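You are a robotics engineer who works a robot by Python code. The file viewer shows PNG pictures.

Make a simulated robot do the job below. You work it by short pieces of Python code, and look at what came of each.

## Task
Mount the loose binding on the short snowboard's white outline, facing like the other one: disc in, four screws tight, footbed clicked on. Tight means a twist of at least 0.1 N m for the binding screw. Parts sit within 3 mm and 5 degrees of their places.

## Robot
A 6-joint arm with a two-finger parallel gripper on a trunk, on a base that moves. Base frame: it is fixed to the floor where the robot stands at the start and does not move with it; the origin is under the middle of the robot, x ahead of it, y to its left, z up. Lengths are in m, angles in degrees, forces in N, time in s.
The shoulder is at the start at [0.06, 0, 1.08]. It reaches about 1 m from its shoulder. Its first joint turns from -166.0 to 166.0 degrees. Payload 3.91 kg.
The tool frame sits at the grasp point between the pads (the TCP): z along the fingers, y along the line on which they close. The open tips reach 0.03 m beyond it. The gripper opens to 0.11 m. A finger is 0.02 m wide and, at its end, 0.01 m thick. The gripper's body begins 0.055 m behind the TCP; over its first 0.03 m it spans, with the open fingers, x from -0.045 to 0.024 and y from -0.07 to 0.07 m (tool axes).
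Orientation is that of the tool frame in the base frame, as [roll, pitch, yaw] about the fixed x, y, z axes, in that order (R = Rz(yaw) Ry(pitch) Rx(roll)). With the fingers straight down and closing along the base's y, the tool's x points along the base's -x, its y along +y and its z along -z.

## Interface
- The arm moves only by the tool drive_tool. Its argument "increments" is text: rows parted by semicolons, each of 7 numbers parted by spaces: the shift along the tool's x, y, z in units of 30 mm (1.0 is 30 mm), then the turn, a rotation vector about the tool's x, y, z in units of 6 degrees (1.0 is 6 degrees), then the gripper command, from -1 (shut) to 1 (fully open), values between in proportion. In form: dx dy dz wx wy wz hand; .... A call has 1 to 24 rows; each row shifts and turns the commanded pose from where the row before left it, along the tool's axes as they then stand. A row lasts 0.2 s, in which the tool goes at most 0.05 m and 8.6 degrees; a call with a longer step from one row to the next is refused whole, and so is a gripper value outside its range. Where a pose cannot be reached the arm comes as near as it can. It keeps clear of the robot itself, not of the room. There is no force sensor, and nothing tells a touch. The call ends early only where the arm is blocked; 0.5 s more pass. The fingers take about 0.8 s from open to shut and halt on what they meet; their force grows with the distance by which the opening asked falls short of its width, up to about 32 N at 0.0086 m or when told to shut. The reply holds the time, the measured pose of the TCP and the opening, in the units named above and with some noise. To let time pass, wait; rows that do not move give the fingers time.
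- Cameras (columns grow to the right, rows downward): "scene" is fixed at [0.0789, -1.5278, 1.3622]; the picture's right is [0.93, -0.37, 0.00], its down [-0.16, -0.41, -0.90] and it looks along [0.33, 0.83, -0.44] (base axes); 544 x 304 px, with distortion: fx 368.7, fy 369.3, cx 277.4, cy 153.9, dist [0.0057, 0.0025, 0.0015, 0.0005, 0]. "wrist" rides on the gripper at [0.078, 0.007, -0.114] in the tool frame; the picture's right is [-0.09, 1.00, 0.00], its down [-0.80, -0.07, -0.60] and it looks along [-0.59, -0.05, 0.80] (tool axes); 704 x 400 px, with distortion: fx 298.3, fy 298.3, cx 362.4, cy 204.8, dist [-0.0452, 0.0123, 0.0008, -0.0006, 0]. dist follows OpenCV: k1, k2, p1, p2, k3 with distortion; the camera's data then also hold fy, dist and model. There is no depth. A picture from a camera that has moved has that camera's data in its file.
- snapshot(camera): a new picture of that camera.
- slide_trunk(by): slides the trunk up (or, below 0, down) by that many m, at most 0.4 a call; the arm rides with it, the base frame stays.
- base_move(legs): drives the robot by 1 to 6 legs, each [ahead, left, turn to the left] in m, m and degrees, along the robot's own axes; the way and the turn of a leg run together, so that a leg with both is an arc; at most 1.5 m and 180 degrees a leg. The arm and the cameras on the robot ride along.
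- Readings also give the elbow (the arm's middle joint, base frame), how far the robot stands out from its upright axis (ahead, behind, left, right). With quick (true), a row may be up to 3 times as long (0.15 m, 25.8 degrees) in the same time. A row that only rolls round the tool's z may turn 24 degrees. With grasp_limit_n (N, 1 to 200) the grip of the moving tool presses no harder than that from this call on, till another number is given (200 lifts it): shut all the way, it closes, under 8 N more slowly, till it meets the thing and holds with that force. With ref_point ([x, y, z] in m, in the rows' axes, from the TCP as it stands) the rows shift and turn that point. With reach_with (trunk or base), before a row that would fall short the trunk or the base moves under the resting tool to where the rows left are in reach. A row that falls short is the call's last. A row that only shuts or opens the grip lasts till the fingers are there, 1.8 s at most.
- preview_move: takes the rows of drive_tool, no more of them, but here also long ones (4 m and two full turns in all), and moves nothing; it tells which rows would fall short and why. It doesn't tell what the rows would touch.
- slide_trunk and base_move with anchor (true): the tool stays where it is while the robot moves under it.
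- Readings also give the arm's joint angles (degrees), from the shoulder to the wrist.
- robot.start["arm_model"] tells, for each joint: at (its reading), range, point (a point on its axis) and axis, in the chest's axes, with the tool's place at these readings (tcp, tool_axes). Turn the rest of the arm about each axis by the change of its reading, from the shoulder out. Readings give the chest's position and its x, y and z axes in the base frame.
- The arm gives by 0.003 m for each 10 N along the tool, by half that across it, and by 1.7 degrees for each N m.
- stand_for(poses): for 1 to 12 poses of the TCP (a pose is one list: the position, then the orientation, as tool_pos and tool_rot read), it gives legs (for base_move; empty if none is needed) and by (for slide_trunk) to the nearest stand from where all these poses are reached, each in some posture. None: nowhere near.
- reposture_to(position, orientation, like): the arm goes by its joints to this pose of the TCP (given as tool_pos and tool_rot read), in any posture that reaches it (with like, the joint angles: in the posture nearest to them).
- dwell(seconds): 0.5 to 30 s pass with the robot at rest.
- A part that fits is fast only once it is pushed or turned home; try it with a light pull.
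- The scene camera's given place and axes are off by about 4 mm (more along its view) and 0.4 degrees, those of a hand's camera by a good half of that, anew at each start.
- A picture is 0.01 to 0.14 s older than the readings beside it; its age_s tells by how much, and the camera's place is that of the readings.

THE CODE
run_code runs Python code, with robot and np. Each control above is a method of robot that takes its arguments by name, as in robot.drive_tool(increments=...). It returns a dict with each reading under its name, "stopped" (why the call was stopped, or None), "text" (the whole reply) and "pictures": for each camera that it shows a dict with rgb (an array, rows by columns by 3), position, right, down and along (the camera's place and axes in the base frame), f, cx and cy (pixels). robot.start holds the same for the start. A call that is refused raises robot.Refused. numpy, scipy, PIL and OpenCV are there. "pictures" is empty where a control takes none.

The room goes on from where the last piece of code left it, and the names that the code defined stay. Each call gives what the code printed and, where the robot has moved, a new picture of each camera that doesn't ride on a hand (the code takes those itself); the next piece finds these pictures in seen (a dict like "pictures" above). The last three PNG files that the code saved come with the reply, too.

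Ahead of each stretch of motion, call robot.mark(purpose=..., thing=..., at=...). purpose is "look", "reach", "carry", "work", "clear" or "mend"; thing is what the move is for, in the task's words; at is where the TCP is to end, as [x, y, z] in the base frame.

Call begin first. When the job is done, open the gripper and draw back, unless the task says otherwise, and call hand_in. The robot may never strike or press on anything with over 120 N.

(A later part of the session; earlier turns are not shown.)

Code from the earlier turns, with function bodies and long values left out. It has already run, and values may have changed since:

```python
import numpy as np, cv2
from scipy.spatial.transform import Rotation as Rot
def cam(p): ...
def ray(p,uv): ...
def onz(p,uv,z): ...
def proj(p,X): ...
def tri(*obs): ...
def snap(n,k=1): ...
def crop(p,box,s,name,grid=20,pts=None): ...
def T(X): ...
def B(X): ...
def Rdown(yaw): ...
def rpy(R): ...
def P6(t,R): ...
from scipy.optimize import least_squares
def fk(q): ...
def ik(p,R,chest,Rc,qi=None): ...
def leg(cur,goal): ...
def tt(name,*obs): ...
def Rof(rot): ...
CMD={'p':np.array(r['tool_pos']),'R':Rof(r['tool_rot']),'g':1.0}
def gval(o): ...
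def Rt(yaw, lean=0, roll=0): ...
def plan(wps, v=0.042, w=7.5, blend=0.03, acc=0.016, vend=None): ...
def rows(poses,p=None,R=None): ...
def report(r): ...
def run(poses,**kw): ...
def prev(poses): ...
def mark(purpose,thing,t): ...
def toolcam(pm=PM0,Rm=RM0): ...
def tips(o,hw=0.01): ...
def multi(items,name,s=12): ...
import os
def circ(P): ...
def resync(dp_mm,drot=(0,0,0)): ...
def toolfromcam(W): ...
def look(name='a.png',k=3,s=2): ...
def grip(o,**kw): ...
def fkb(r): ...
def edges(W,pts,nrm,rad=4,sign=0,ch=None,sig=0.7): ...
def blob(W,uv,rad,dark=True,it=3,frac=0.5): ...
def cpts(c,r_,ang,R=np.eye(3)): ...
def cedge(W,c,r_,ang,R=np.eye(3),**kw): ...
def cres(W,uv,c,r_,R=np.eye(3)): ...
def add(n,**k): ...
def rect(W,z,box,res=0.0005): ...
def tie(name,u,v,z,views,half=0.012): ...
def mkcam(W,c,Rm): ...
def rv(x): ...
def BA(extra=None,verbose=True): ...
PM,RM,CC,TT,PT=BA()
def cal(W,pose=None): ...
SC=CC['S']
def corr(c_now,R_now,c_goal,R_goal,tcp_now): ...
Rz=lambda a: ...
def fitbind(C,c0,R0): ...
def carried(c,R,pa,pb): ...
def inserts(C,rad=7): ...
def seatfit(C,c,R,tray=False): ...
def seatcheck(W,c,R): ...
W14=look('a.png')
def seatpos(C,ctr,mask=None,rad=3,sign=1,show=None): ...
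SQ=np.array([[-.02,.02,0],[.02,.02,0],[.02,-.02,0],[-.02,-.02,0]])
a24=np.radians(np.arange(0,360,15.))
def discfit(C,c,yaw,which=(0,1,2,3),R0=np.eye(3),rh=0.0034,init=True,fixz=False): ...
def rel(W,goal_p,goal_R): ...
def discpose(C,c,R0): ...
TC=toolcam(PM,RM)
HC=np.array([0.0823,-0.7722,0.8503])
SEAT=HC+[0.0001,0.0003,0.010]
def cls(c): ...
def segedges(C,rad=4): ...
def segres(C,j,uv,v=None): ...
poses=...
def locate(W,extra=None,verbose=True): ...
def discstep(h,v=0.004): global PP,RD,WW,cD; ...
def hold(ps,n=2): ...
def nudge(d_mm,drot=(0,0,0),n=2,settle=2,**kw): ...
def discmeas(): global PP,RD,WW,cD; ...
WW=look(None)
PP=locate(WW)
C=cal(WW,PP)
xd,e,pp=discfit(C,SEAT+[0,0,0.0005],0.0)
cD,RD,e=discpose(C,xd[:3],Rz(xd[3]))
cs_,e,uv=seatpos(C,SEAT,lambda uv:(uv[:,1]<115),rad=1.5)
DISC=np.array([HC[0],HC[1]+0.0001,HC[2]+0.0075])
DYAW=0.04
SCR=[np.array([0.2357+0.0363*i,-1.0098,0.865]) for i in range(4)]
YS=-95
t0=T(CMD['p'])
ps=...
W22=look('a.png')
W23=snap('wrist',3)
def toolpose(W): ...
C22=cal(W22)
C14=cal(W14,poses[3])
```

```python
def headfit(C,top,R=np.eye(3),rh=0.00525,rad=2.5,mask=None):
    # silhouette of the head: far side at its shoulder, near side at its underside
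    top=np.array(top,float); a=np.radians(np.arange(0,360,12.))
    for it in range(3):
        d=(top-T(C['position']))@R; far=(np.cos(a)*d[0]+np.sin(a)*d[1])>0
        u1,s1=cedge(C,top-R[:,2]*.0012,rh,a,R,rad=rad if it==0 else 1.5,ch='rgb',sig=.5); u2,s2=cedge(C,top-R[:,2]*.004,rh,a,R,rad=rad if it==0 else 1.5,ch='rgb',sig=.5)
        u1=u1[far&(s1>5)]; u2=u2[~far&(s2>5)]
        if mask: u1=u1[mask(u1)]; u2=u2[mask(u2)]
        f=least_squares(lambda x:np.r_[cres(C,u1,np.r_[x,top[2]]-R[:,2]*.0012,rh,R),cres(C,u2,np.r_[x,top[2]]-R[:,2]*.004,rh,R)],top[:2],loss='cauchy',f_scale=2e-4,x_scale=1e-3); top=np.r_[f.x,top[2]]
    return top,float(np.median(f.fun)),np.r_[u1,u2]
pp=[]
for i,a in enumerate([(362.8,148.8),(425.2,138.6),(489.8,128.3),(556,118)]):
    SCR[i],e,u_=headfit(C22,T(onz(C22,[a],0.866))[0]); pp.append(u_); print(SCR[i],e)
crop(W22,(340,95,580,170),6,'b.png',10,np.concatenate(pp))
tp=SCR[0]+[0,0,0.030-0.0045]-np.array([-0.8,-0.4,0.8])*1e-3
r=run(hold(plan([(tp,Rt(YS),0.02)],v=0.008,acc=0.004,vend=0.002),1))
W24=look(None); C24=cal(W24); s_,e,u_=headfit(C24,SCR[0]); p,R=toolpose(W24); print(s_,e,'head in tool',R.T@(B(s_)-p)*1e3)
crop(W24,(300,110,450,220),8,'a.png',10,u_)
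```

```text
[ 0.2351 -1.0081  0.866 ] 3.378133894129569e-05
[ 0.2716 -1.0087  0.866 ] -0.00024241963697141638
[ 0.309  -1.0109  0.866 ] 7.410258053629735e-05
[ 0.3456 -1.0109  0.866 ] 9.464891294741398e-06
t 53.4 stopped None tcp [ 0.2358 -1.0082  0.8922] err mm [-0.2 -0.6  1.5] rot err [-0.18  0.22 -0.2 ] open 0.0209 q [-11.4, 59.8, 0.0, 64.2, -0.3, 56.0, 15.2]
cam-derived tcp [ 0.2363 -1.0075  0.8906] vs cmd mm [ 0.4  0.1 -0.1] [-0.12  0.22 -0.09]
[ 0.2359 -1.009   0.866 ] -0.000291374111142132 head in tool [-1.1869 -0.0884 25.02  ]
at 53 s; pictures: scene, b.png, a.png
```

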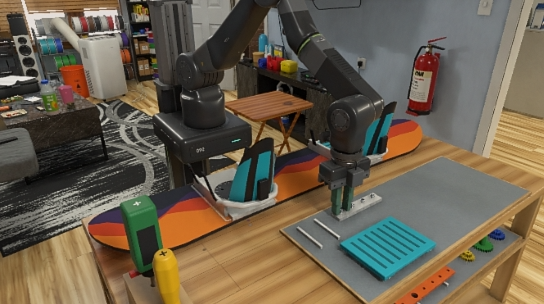

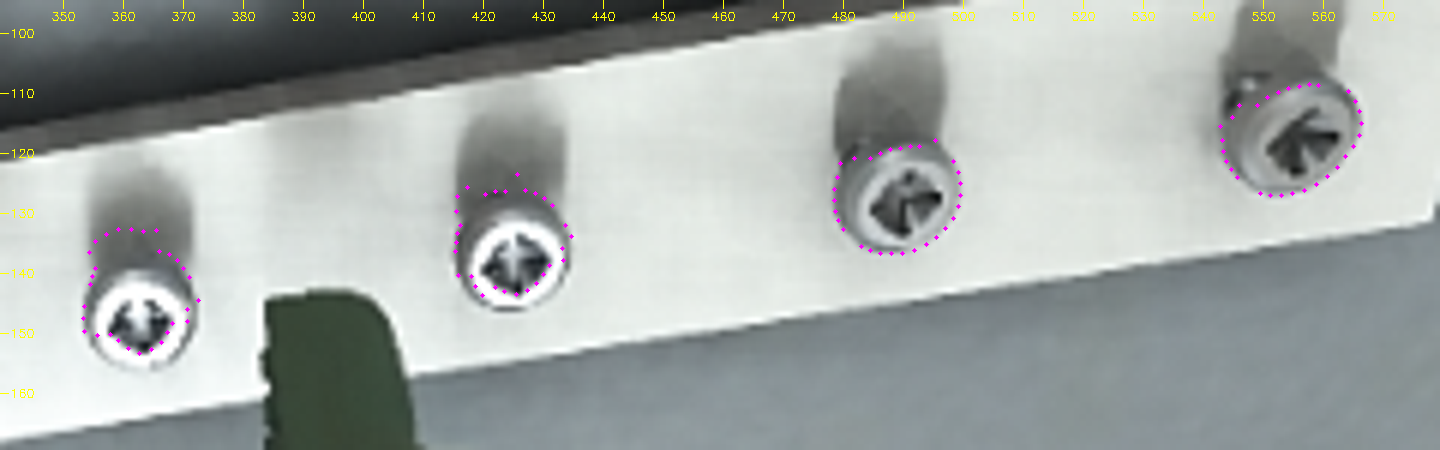

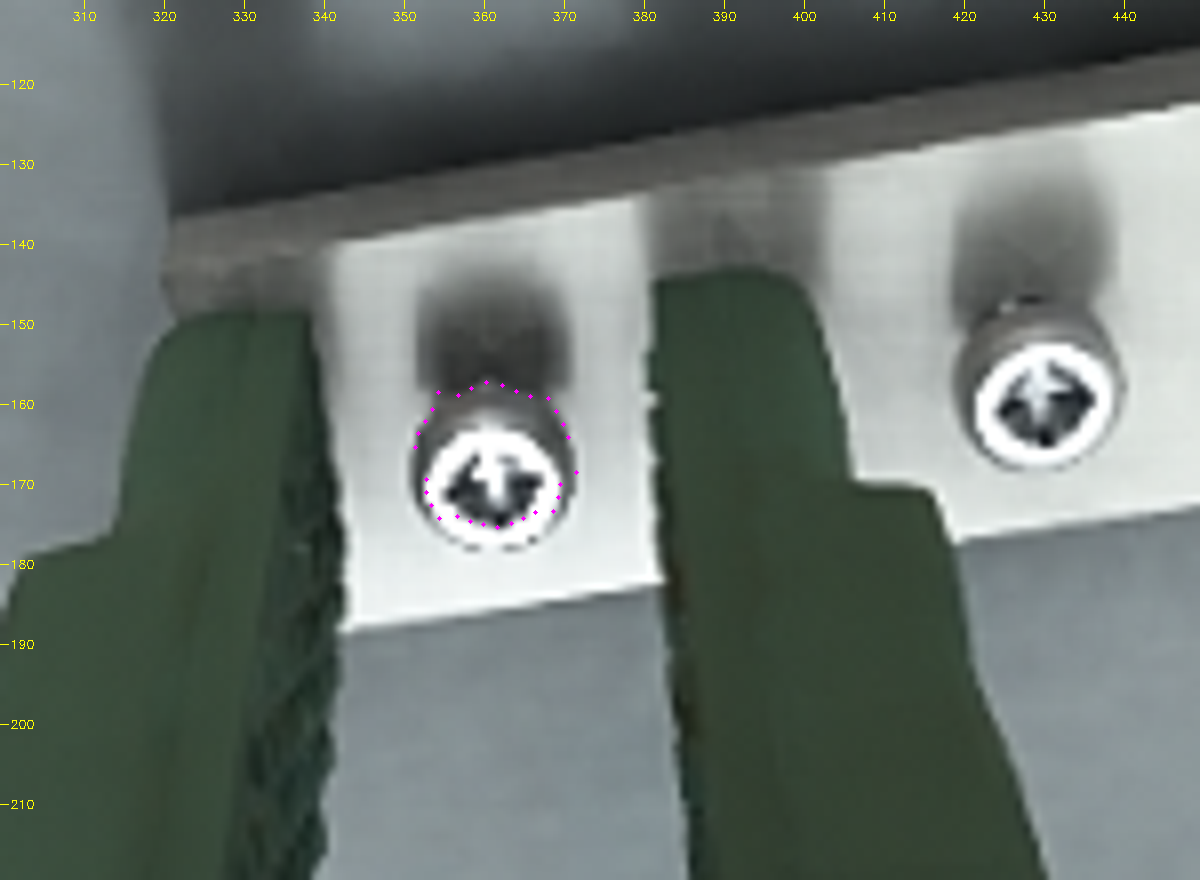

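```python
print(R.T@(onz(C24,[(361.2,170.3)],0.866)[0]-p)*1e3)
r=grip(0)
W25=look(None)
mark('carry','screw',[0.0623,-0.7922,0.895])
r=run(plan([(T(CMD['p'])+[0,0,.035],CMD['R'])],v=0.012,acc=0.005,vend=0.008))
W26=look(None)
multi([(W25,(325,130,400,195)),(W26,(325,130,400,195))],'a.png',11)
S26=snap('scene',6); crop(S26,(315,170,375,225),12,'b.png',10)
```

```text
[-1.7437 -0.0788 25.0215]
t 54.9 stopped None tcp [ 0.2358 -1.0084  0.8925] err mm [-0.1 -0.7  1.8] rot err [ 0.01  0.1  -0.2 ] open 0.0098 q [-11.3, 59.8, 0.0, 64.0, -0.1, 56.1, 15.1]
cam-derived tcp [ 0.2361 -1.0076  0.8897] vs cmd mm [ 0.1  0.1 -1. ] [-0.    0.11 -0.14]
t 56.3 stopped None tcp [ 0.2344 -1.0079  0.9277] err mm [-1.5 -0.2  2. ] rot err [-0.1   0.01 -0.2 ] open 0.0098 q [-11.2, 56.6, 0.0, 63.8, -0.1, 59.5, 15.0]
cam-derived tcp [ 0.2349 -1.0083  0.9272] vs cmd mm [-1.  -0.6  1.5] [-0.13 -0.04 -0.2 ]
at 56 s; pictures: scene, _t.png, a.png, b.png
```

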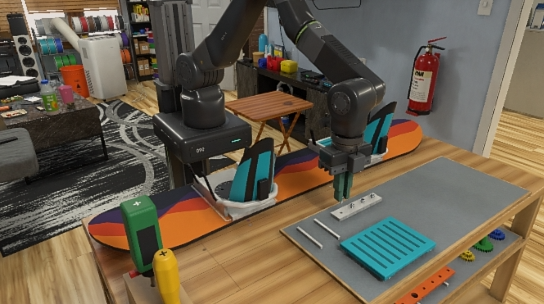

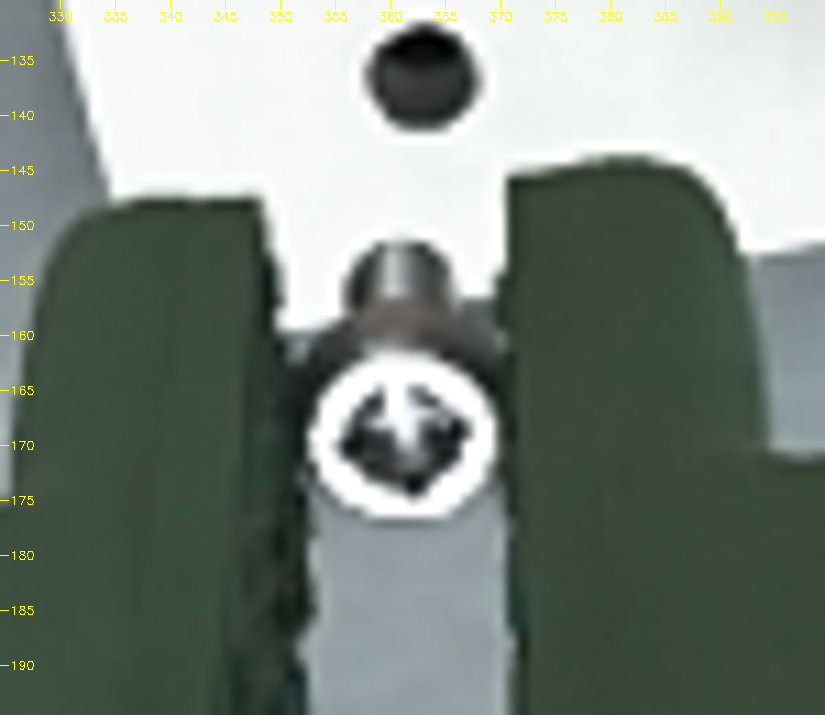

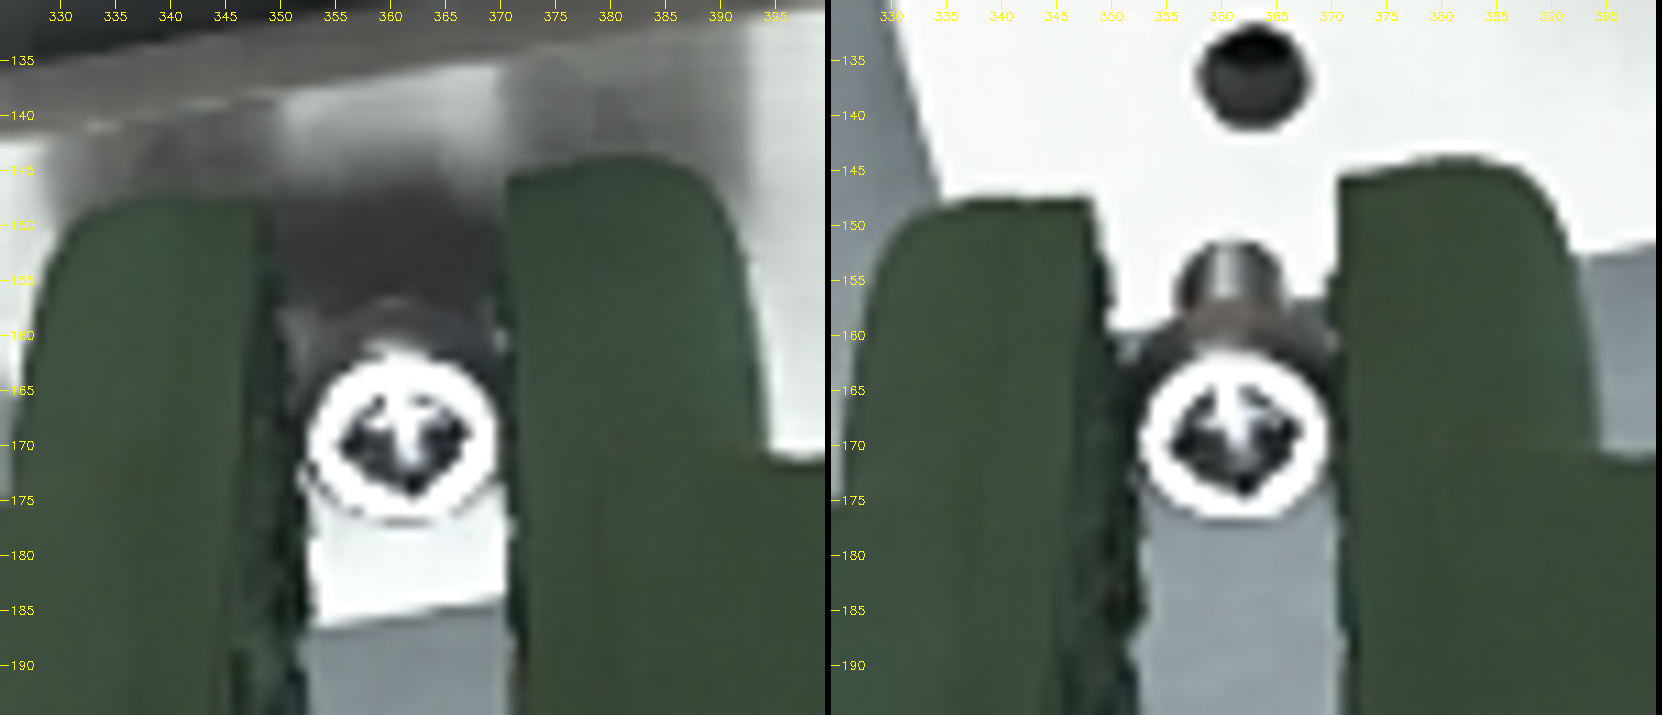

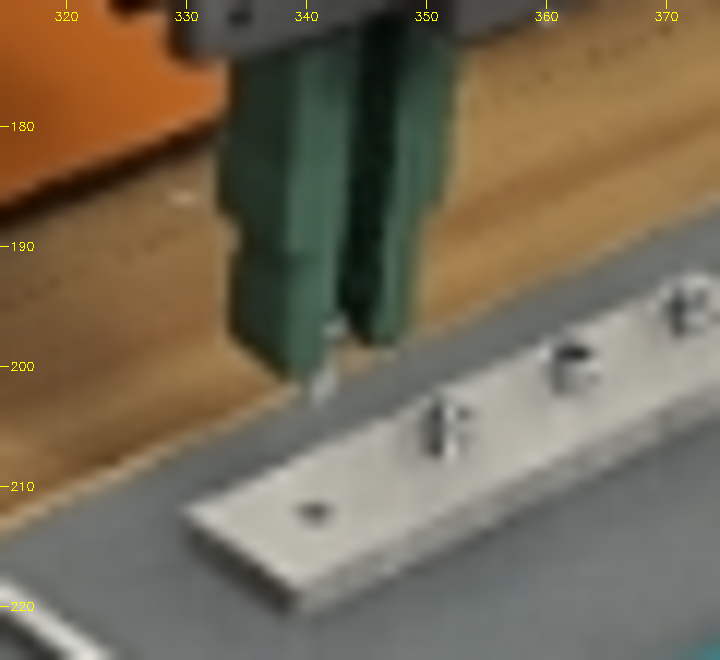

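```python
def ontool(uv,axis,val):
    o,v=ray(TC,uv); return (o+v*((val-o[axis])/v[:,axis])[:,None])
h=ontool([(361,169.3)],2,0.0249)[0]; print('head',h*1e3)
print('tip near edge',ontool([(360.9,151.3)],0,h[0]+.003)*1e3,'head underside',ontool([(360.9,156.7)],0,h[0]+.0056)*1e3)
print('head width',np.diff(ontool([(351,166),(371.3,166)],2,0.027),axis=0)*1e3,'shank',np.diff(ontool([(355.7,156),(366,156)],2,0.04),axis=0)*1e3)
print(T(tri((SC,(341.2,203.2)),(cal(W26),(360.9,155.8)))[0])-T(toolpose(W26)[0]))
C26=cal(W26); print('holder hole',T(onz(C26,[(362.8,136.5)],0.858)))
HOLES=DISC+SQ@Rz(DYAW).T; print(HOLES)
```

```text
head [-1.0567 -0.1234 24.9   ]
tip near edge [[ 1.9433  0.0443 40.2615]] head underside [[ 4.5433  0.3212 28.5118]]
head width [[-0.9588 10.8617  0.    ]] shank [[-0.5196  5.888   0.    ]]
[-0.0007 -0.0018 -0.0423]
holder hole [[ 0.2355 -1.0102  0.858 ]]
[[ 0.0623 -0.7521  0.8578]
 [ 0.1023 -0.7521  0.8578]
 [ 0.1023 -0.7921  0.8578]
 [ 0.0623 -0.7921  0.8578]]
at 56 s; pictures: none, as the robot has not moved
```

```python
TIP=np.array([-0.00106,-0.00003,0.0409]); YP=-92
def tcp_for(tip,R): return np.array(tip)-T(R@TIP)
def to_hole(i,h=0.004):
    t0=T(CMD['p']); tp=tcp_for(HOLES[i]+[0,0,h],Rt(YP))
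    mark('carry','screw',tcp_for(HOLES[i]+[0,0,-0.0075],Rt(YP)))
    ps=plan([([t0[0]+.003,-0.985,0.99],Rt(YP)),([0.24,-0.80,1.025],Rt(YP)),([tp[0],tp[1]+.006,1.025],Rt(YP)),(tp+[0,0,.02],Rt(YP)),(tp,Rt(YP))],blend=0.03,acc=0.014,vend=0.005); print(len(ps))
    return run(ps)
def holeres(free):
    def f0(C0):
        UV={}
        for i in free:
            uv,st=cedge(C0,HOLES[i],0.0034,a24,rad=2,sign=1,sig=.5); UV[i]=uv[st>2]
        return UV
    return f0
def screwmeas(i,free,name='a.png'):
    global WW,PP,OFF
    WW=look(None); PP=locate(WW); C=cal(WW,PP)
    if len(free)>=2:
        x,e,pp=discfit(C,DISC,DYAW,free,init=False,fixz=True); print('disc-inserts',((x[:3]-HC)*1e3).round(2),x[3].round(2),round(e*1e3,2)); hole=x[:3]+Rz(x[3])@SQ[i]
    else: hole=HOLES[i]; pp=np.zeros((0,2))
    tip=T(PP[0]+PP[1]@TIP); OFF=(tip-hole)*1e3
    print('tip-hole mm',OFF.round(2),'true-cmd',(T(PP[0]-CMD['p'])*1e3).round(2),'tool z',T(PP[1][:,2]))
    crop(WW,(260,60,480,240),6,name,10,np.r_[pp,proj(C,B(cpts(hole,.0034,a24[::2])))])
r=to_hole(3); screwmeas(3,[0,1,2])
```

```text
19
t 60.4 stopped None tcp [ 0.0617 -0.7914  0.903 ] err mm [-0.7 -0.3  0.3] rot err [0. 0. 0.] open 0.0098 q [8.0, 42.2, 0.0, 102.3, -0.2, 35.4, -7.2]
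cam-derived tcp [ 0.0614 -0.7916  0.9036] vs cmd mm [-0.9 -0.6  0.9] [-0.    0.06 -0.  ]
locate: segs 8 shift [-0.14  0.21 -0.07] [ 0.   -0.01 -0.05] sd [0.22 0.12 0.15] res 0.2
disc-inserts [-0.01  0.15  7.5 ] -0.02 0.07
tip-hole mm [-1.02 -0.38  4.69] true-cmd [-1.02 -0.31  0.69] tool z [-0.0007 -0.     -1.    ]
at 60 s; pictures: scene, a.png
```

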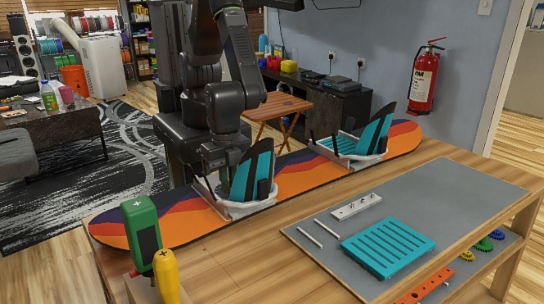

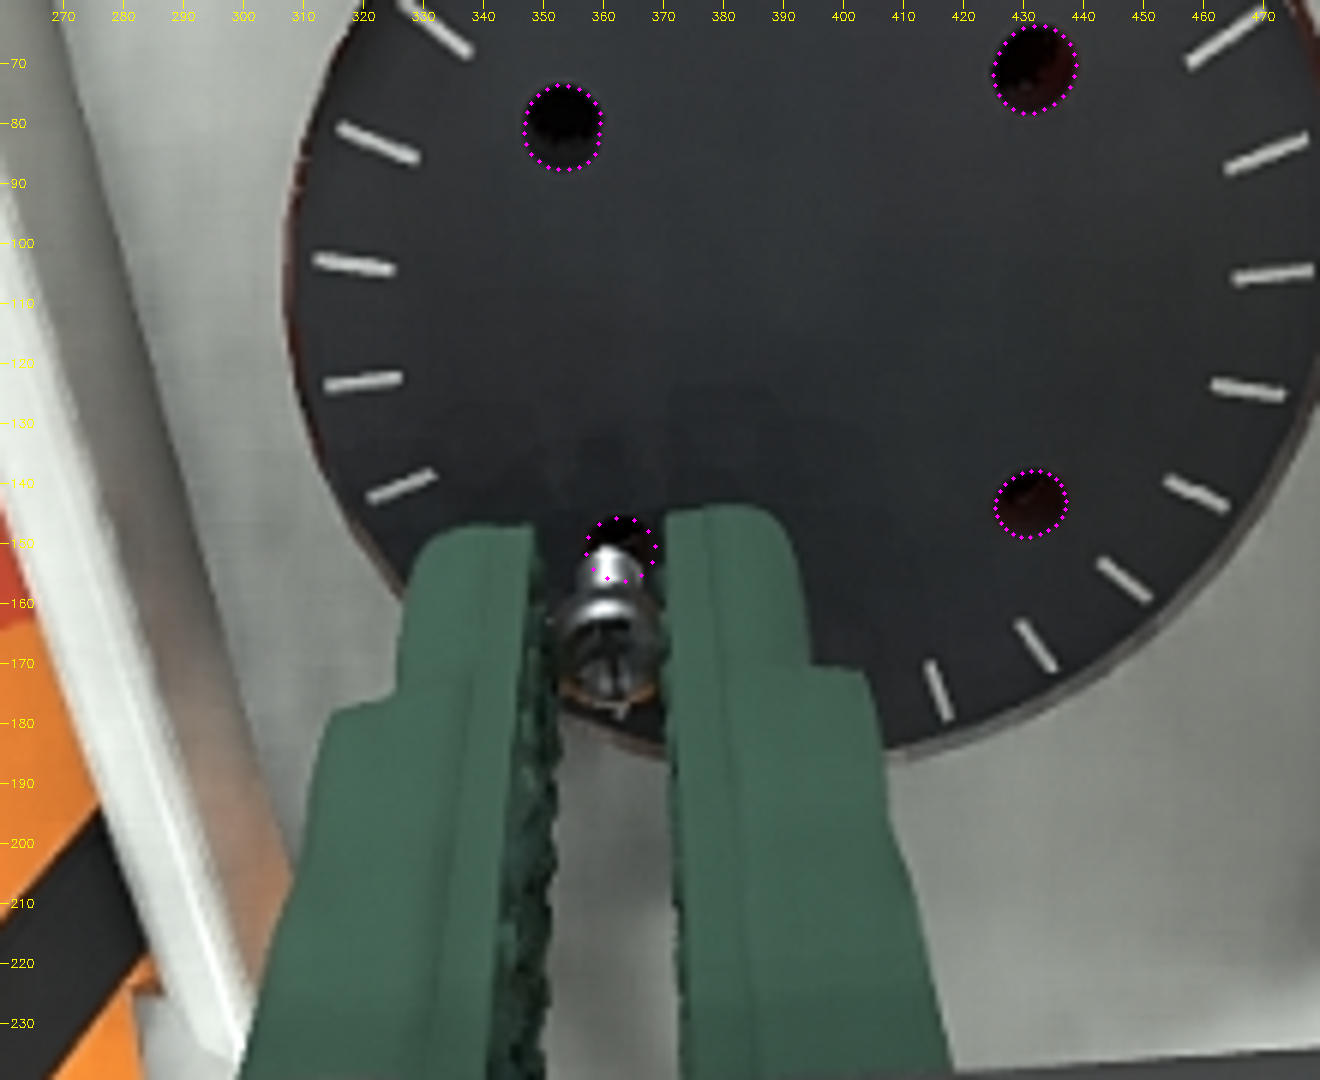

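```python
r=nudge([0.7,0.25,-3.4],n=3,settle=1); screwmeas(3,[0,1,2])
```

```text
t 61.2 stopped None tcp [ 0.062  -0.7906  0.8999] err mm [-1.1  0.2  0.6] rot err [0. 0. 0.] open 0.0098 q [7.8, 42.7, 0.0, 102.6, -0.2, 34.7, -7.1]
cam-derived tcp [ 0.0622 -0.7911  0.8991] vs cmd mm [-0.9 -0.3 -0.2] [ 0.06  0.01 -0.12]
locate: segs 8 shift [ 0.07  0.54 -0.04] [0.   0.01 0.02] sd [0.22 0.12 0.15] res 0.21
disc-inserts [-0.14  0.13  7.5 ] -0.0 0.08
tip-hole mm [-0.    0.62  0.57] true-cmd [-0.85  0.38 -0.03] tool z [-0.0003  0.0008 -1.    ]
at 61 s; pictures: scene, a.png
```

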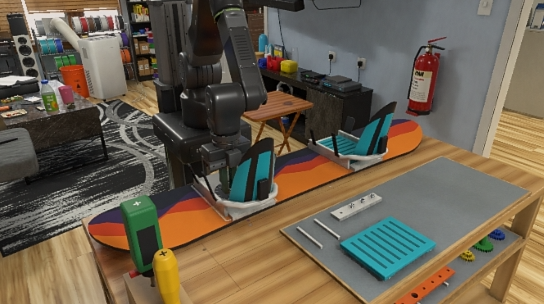

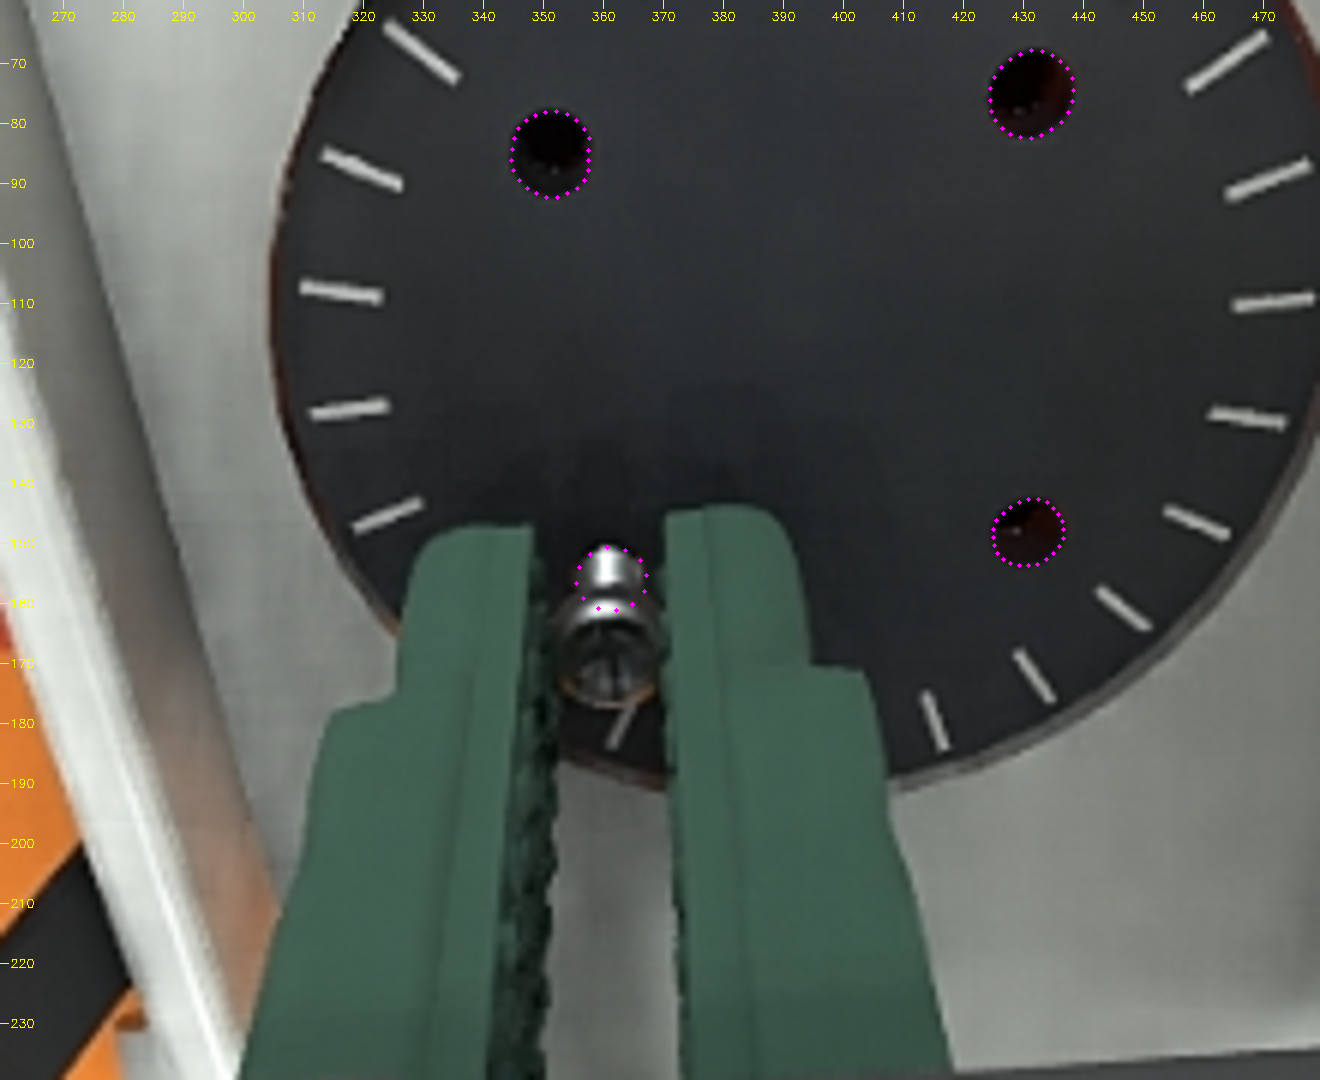

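```python
def steps(ds,**kw):
    t0=T(CMD['p']); return run([(B(t0+np.array(d[:3])*1e-3),CMD['R'],CMD['g']) for d in ds],**kw)
r=steps([[0,-0.55,0],[0,-0.55,-0.8],[0,-0.55,-2],[0,-0.55,-3.2]]); screwmeas(3,[0,1,2])
```

```text
t 62.4 stopped None tcp [ 0.0634 -0.7901  0.896 ] err mm [ 0.3  1.2 -0.1] rot err [0. 0. 0.] open 0.0098 q [7.7, 43.1, 0.0, 102.6, -0.2, 34.3, -7.0]
cam-derived tcp [ 0.064  -0.7919  0.8965] vs cmd mm [ 0.9 -0.6  0.4] [-0.02  0.01 -0.07]
locate: segs 8 shift [-0.9   0.65 -0.19] [ 0.    0.02 -0.  ] sd [0.23 0.11 0.15] res 0.2
disc-inserts [-0.07  0.14  7.5 ] 0.01 0.07
tip-hole mm [ 0.59  0.17 -2.49] true-cmd [-0.17  0.53  0.11] tool z [-0.0004 -0.0003 -1.    ]
at 62 s; pictures: scene, a.png
```

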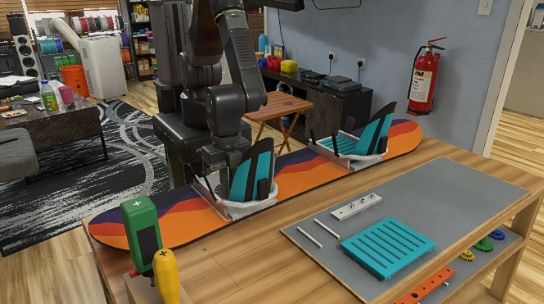

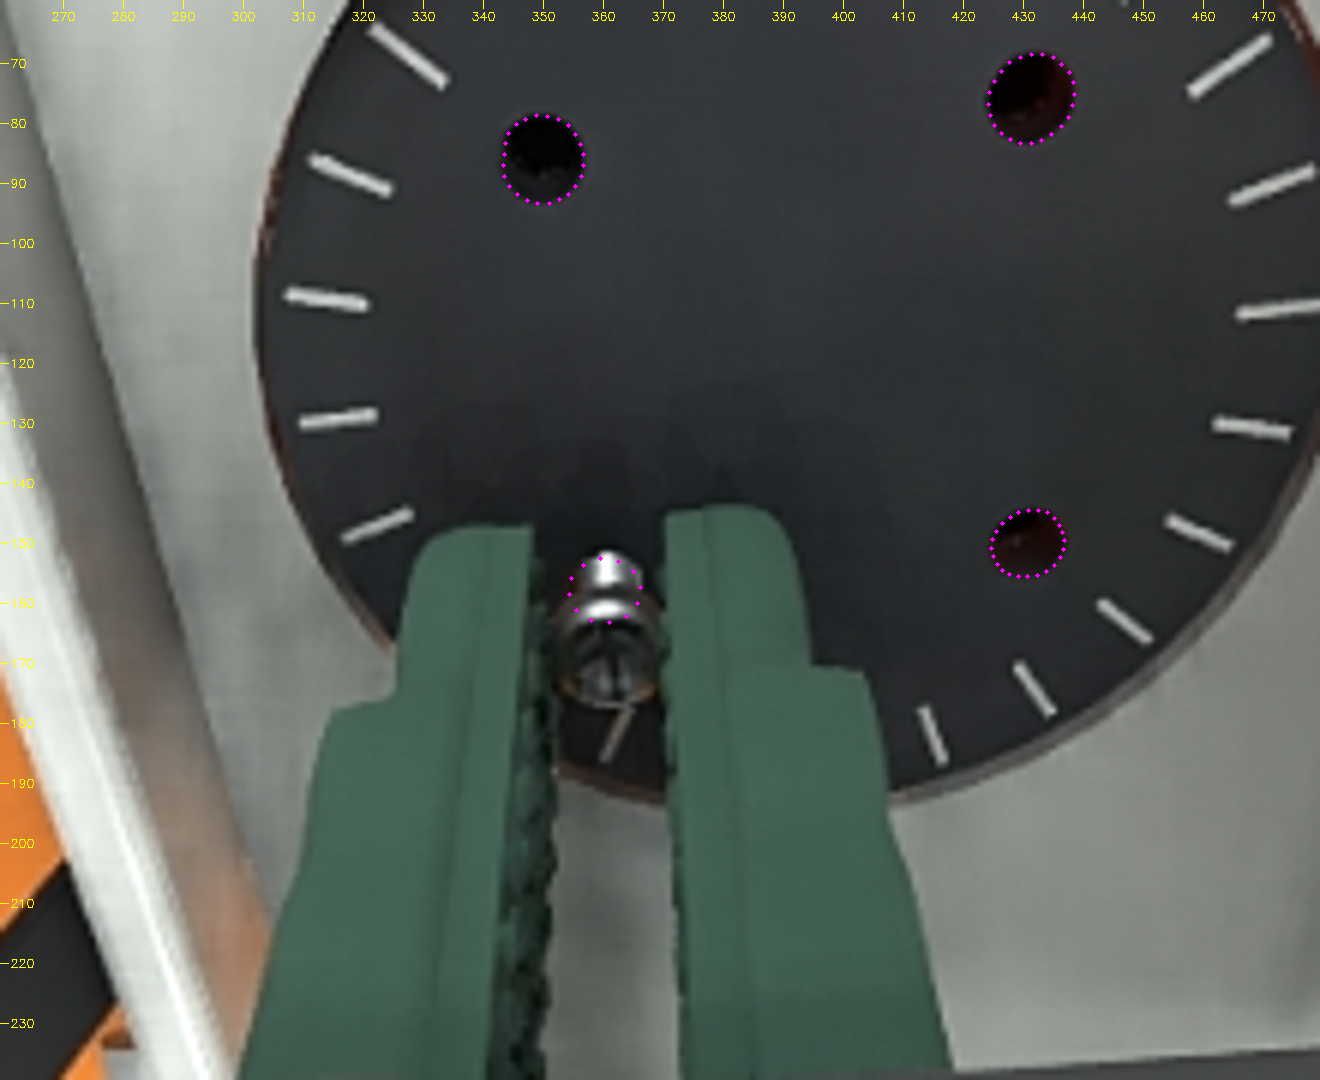

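```python
r=steps([[-0.2,-0.3,-1.2],[-0.35,-0.5,-2.8],[-0.35,-0.5,-4.2],[-0.35,-0.5,-5.2],[-0.35,-0.5,-5.6]]); screwmeas(3,[0,1,2])
```

```text
t 63.7 stopped None tcp [ 0.0626 -0.7929  0.8895] err mm [-0.2 -1.1 -1. ] rot err [0. 0. 0.] open 0.0099 q [7.7, 44.1, 0.0, 102.4, -0.2, 33.4, -6.9]
cam-derived tcp [ 0.0619 -0.793   0.8897] vs cmd mm [-0.8 -1.2 -0.8] [-0.1   0.05 -0.1 ]
locate: segs 8 shift [0.25 0.9  0.16] [0. 0. 0.] sd [0.22 0.11 0.14] res 0.2
disc-inserts [-0.3   0.12  7.5 ] 0.03 0.08
tip-hole mm [ 0.24 -1.1  -8.86] true-cmd [-0.38 -0.23 -0.66] tool z [-0.0006 -0.0012 -1.    ]
at 64 s; pictures: scene, a.png
```

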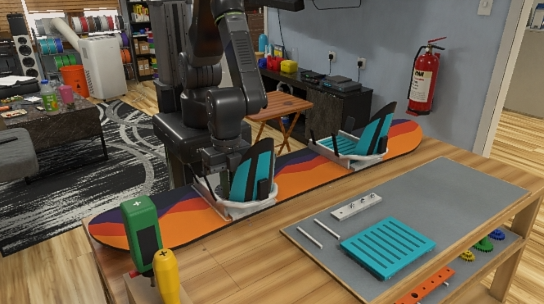

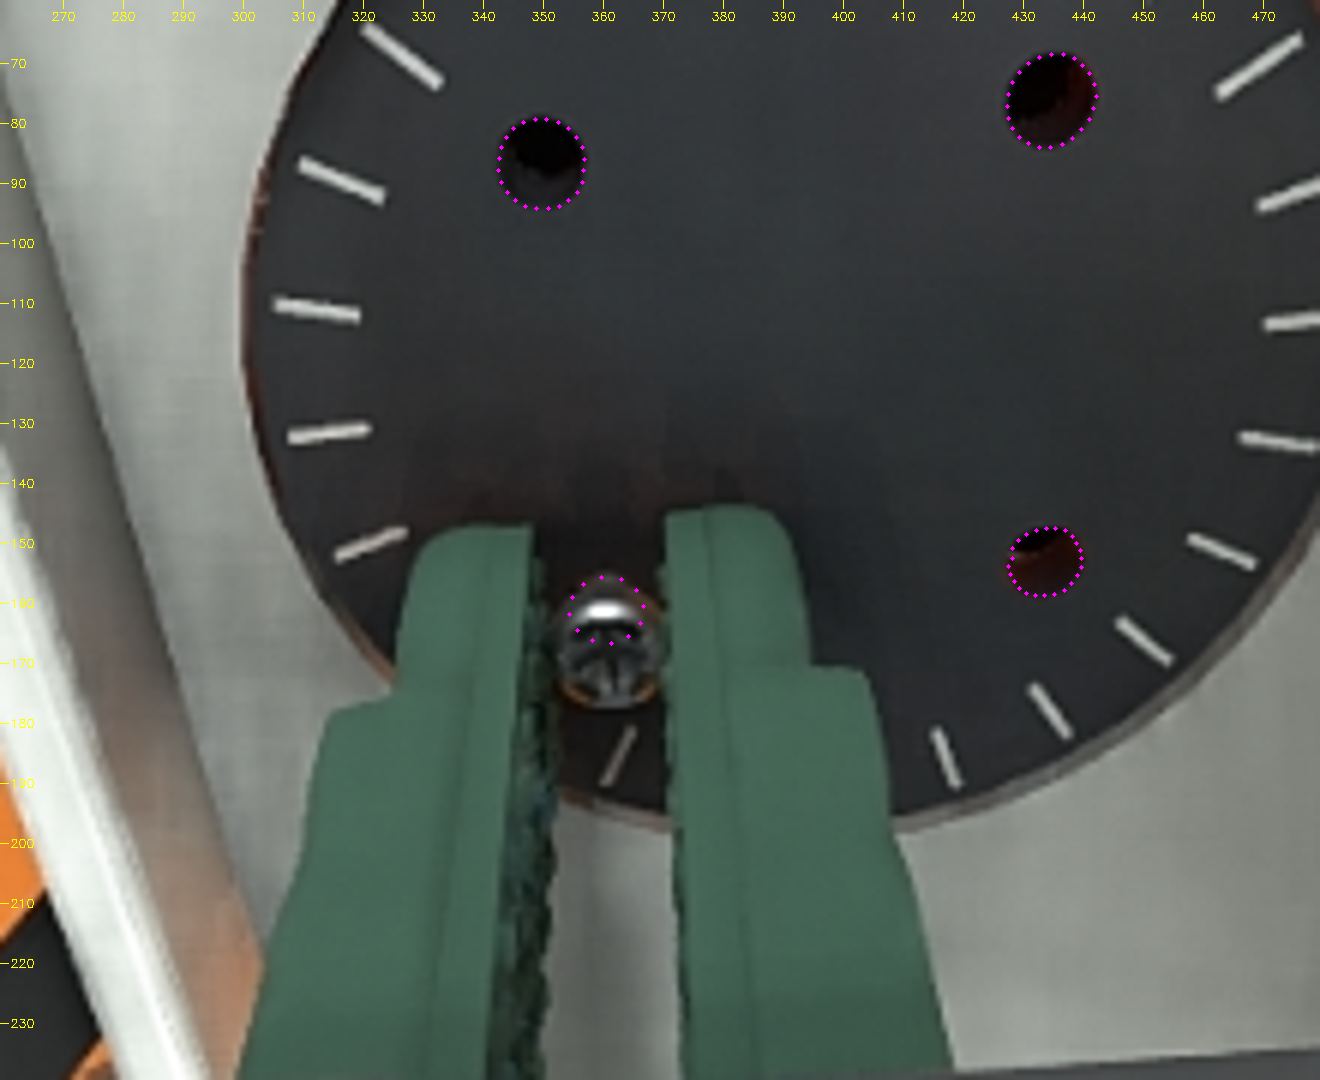

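```python
mark('clear','screw',[0.0623,-0.79,1.02])
r=steps([[-0.1,0.45,0.9]])
r=grip(0.017)
screwmeas(3,[0,1,2]); W27=WW; P27=PP
```

```text
t 64.2 stopped None tcp [ 0.0628 -0.7926  0.892 ] err mm [ 0.1 -1.2  0.6] rot err [0. 0. 0.] open 0.0099 q [7.7, 43.9, 0.0, 102.4, -0.2, 33.6, -6.9]
t 65.0 stopped None tcp [ 0.0621 -0.7917  0.8919] err mm [-0.6 -0.2  0.5] rot err [ 0.1 -0.   0. ] open 0.0169 q [7.8, 44.0, 0.0, 102.4, -0.2, 33.6, -7.0]
cam-derived tcp [ 0.063  -0.7921  0.891 ] vs cmd mm [ 0.4 -0.7 -0.4] [0.04 0.06 0.01]
locate: segs 8 shift [-0.33  0.09 -0.68] [ 0.   -0.01 -0.05] sd [0.22 0.11 0.14] res 0.22
disc-inserts [-0.19  0.13  7.5 ] 0.01 0.12
tip-hole mm [ 0.22 -0.81 -8.19] true-cmd [-0.2  -0.47 -0.89] tool z [-0.0006  0.001  -1.    ]
at 65 s; pictures: scene, a.png
```

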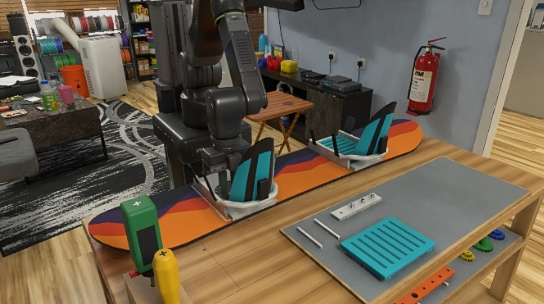

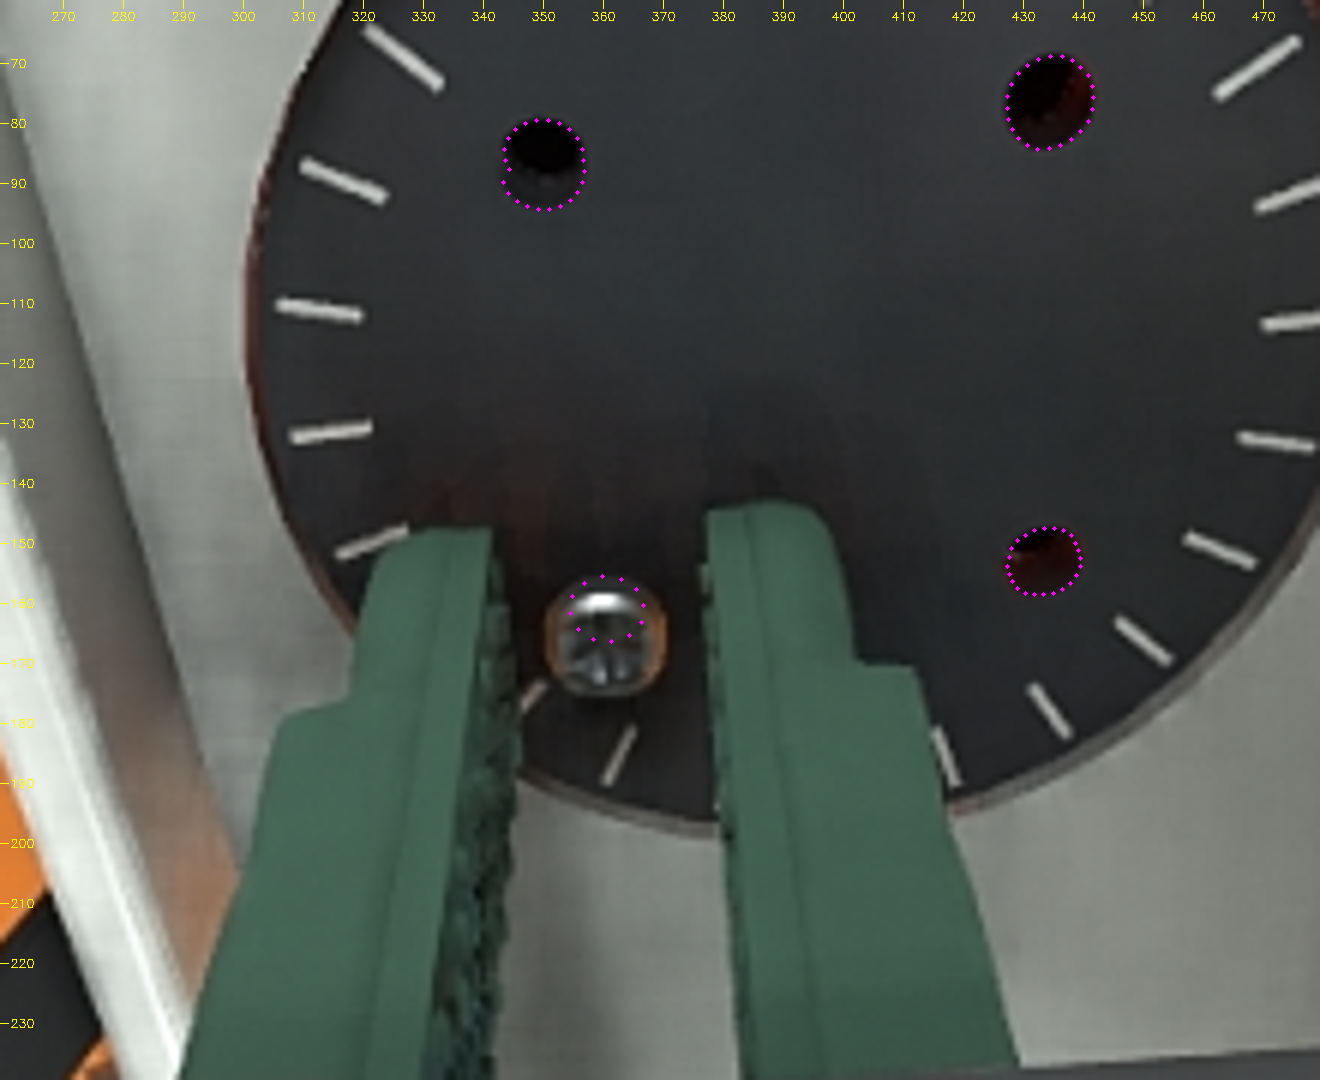

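```python
SCR=[np.array([0.2356+0.0363*i,-1.0097,0.866]) for i in range(4)]
def to_screw(i):
    t0=T(CMD['p']); tp=SCR[i]+[0.0003,0.0002,0.030-0.0040-0.0002]; Rr=Rt(YP)
    mark('reach','screw',tp)
    ps=plan([([t0[0],t0[1]+.004,1.025],Rr,0.021),([0.24,-0.80,1.025],Rr),([tp[0],-1.0,0.985],Rr),(tp+[0,0,.025],Rr),(tp,Rr)],blend=0.03,acc=0.014,vend=0.005); print(len(ps))
    run(ps); return headlook(i)
def headlook(i):
    global WH
    WH=look(None); C=cal(WH); p,R=toolpose(WH); print('expected head in tool',(R.T@(B(SCR[i])-p)*1e3).round(2),proj(C,B(SCR[i])))
    crop(WH,(320,130,400,200),12,'a.png',5,proj(C,B(SCR[i])))
to_screw(1)
```

```text
20
t 69.4 stopped None tcp [ 0.2737 -1.01    0.8916] err mm [ 1.5 -0.5 -0.2] rot err [0. 0. 0.] open 0.0209 q [-14.6, 60.3, 0.0, 62.9, -0.2, 56.8, 15.3]
cam-derived tcp [ 0.2724 -1.0109  0.8915] vs cmd mm [ 0.2 -1.4 -0.3] [-0.09  0.16 -0.09]
expected head in tool [ 0.97 -0.82 25.49] [[359.3571 165.5284]]
at 69 s; pictures: scene, a.png
```

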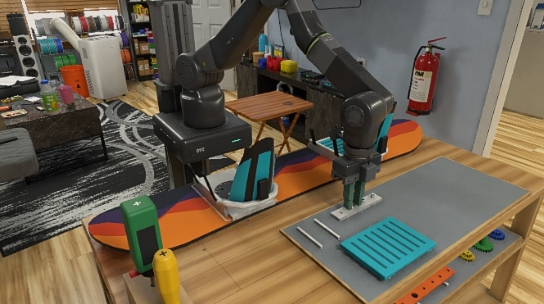

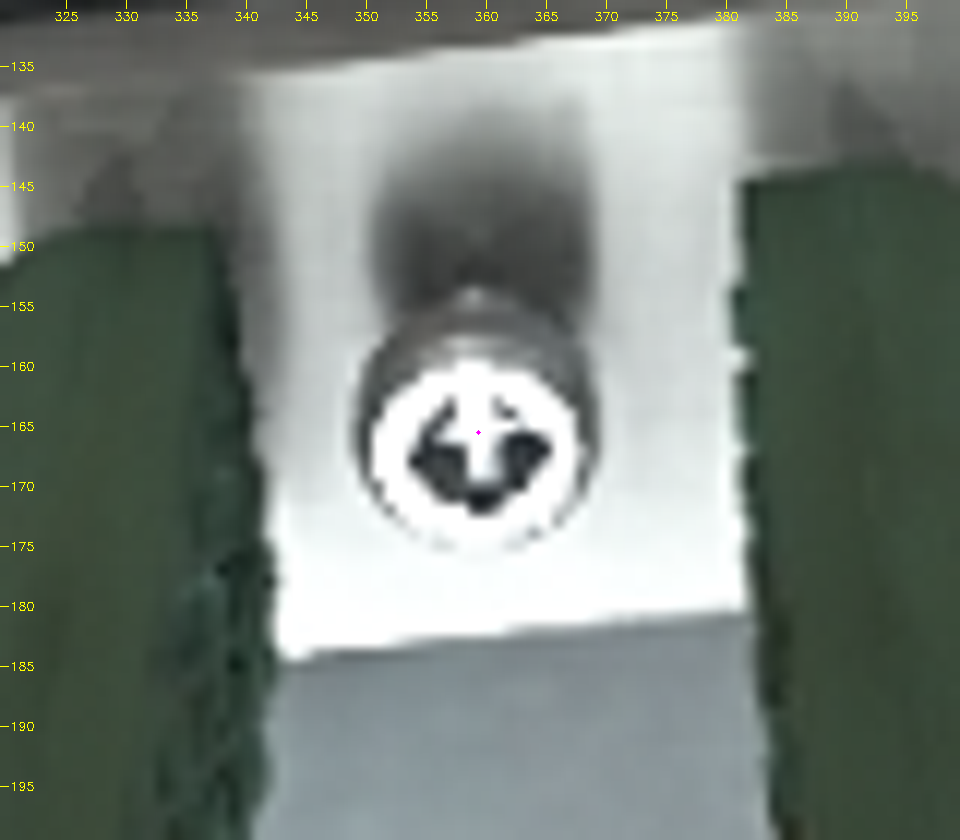

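```python
def pick(i,j):
    global WG,WL
    grip(0); WG=look(None); p,R=toolpose(WG); print('head z in tool',(R.T@(B(SCR[i])-p))[2])
    mark('carry','screw',tcp_for(HOLES[j]+[0,0,-0.0085],Rt(YP)))
    run(plan([(T(CMD['p'])+[0,0,.035],CMD['R'])],v=0.014,acc=0.006,vend=0.01)); WL=look(None)
    multi([(WG,(335,135,390,190)),(WL,(335,135,390,190))],'a.png',14); os.remove('_t.png')
pick(1,2)
```

```text
t 70.5 stopped None tcp [ 0.2734 -1.009   0.8923] err mm [1.2 0.5 0.5] rot err [-0.  -0.1 -0.1] open 0.0099 q [-14.6, 60.2, 0.0, 62.9, 0.1, 56.7, 15.2]
cam-derived tcp [ 0.273  -1.0093  0.8926] vs cmd mm [0.8 0.2 0.8] [-0.04 -0.11 -0.08]
head z in tool 0.026547834464631458
t 71.5 stopped None tcp [ 0.2721 -1.0083  0.9285] err mm [-0.1  1.2  1.7] rot err [-0.1 -0.1 -0.1] open 0.0099 q [-14.4, 57.0, 0.0, 62.6, 0.1, 60.2, 15.0]
cam-derived tcp [ 0.2726 -1.0088  0.93  ] vs cmd mm [0.4 0.7 3.2] [-0.17 -0.16 -0.06]
at 72 s; pictures: scene, a.png
```

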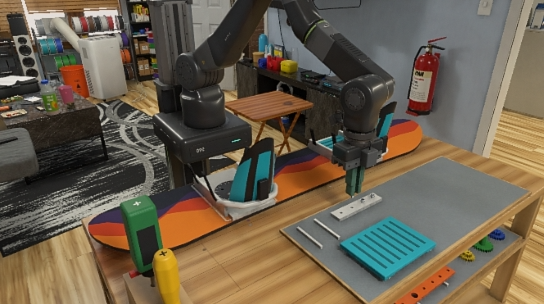

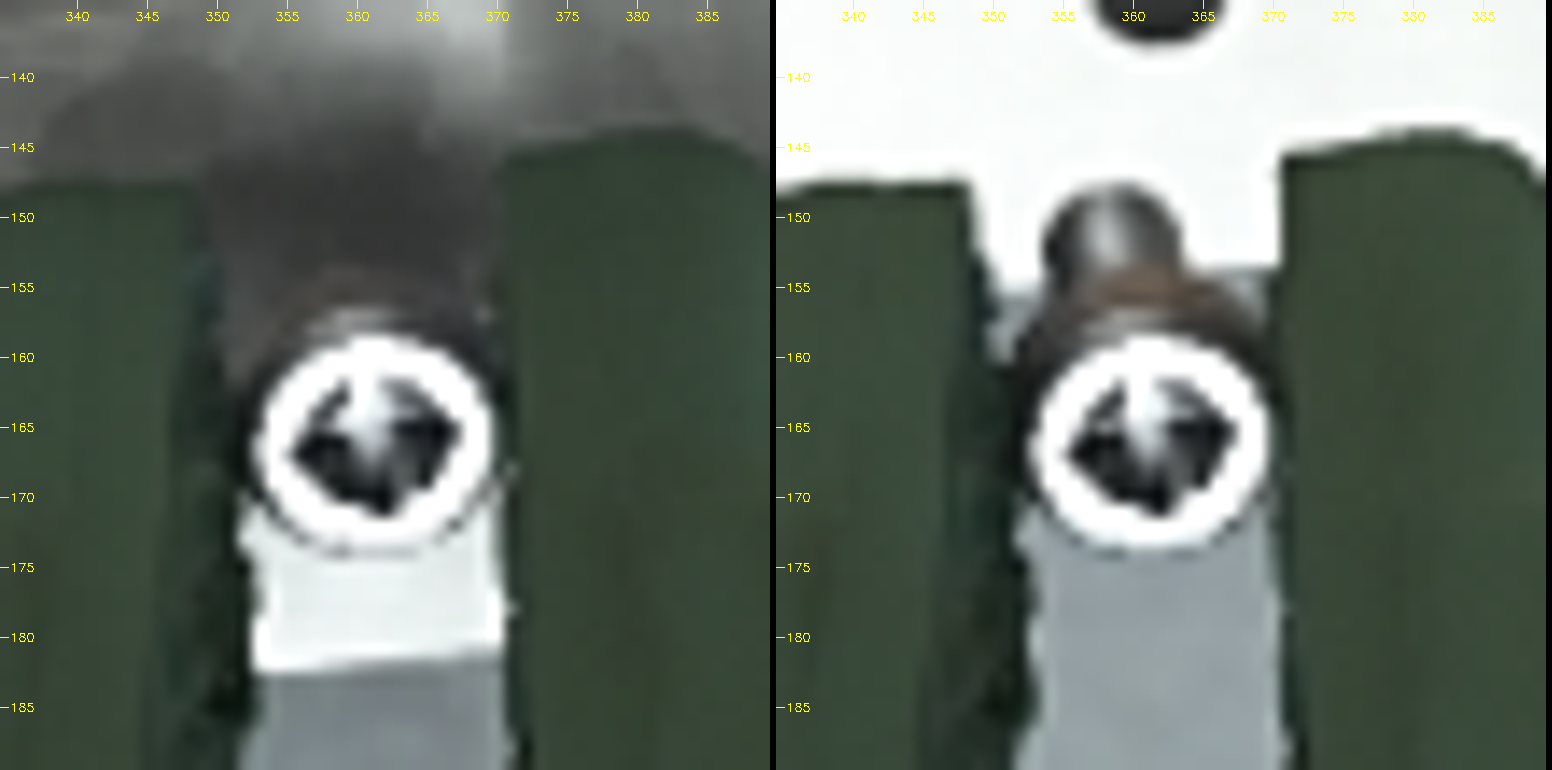

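```python
def screwpose(head_uv,tip_uv,hz):
    global TIP,RP
    h=ontool([head_uv],2,hz)[0]; t=ontool([tip_uv],2,hz+0.01536)[0]-[.003,0,0]; ax=(t-h)/np.linalg.norm(t-h); TIP=h+ax*0.016+[0.0003,0,0]
    rot=np.cross(ax,[0,0,1.]); RP=Rt(YP)@rv(rot); print('head',h*1e3,'tip',TIP*1e3,'tilt',np.degrees(rot),'axis',T(RP@ax))
def to_hole(i,h=0.003):
    t0=T(CMD['p']); tp=tcp_for(HOLES[i]+[0.0004,0,h],RP)
    ps=plan([([t0[0],-0.985,0.99],Rt(YP)),([0.24,-0.80,1.025],Rt(YP)),([tp[0],tp[1]+.006,1.025],RP),(tp+[0,0,.02],RP),(tp,RP)],blend=0.03,acc=0.014,vend=0.005); print(len(ps))
    return run(ps)
screwpose((361.2,166.1),(358.5,147.6),0.0262)
```

```text
head [ 0.1467  0.0893 26.2   ] tip [ 1.0595 -1.2157 42.1349] tilt [-4.6732 -2.1944  0.    ] axis [-0.0001  0.0001 -1.    ]
at 72 s; pictures: none, as the robot has not moved
```

```python
r=to_hole(2); screwmeas(2,[0,1])
```

```text
18
t 75.6 stopped None tcp [ 0.0988 -0.7903  0.9019] err mm [-1.7  1.2 -1. ] rot err [ 0.19 -0.13 -0.11] open 0.0099 q [5.5, 41.4, 0.0, 103.2, 8.9, 33.9, -12.2]
cam-derived tcp [ 0.0986 -0.7913  0.9022] vs cmd mm [-1.9  0.2 -0.7] [ 0.01 -0.17 -0.08]
locate: segs 11 shift [-0.27 -0.44 -0.04] [-0.01  0.03  0.01] sd [0.22 0.1  0.13] res 0.19
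disc-inserts [-0.26  0.11  7.5 ] 0.03 0.05
tip-hole mm [-1.4   0.02  2.21] true-cmd [-2.16  0.   -0.8 ] tool z [ 0.0823 -0.0404 -0.9958]
at 76 s; pictures: scene, a.png
```

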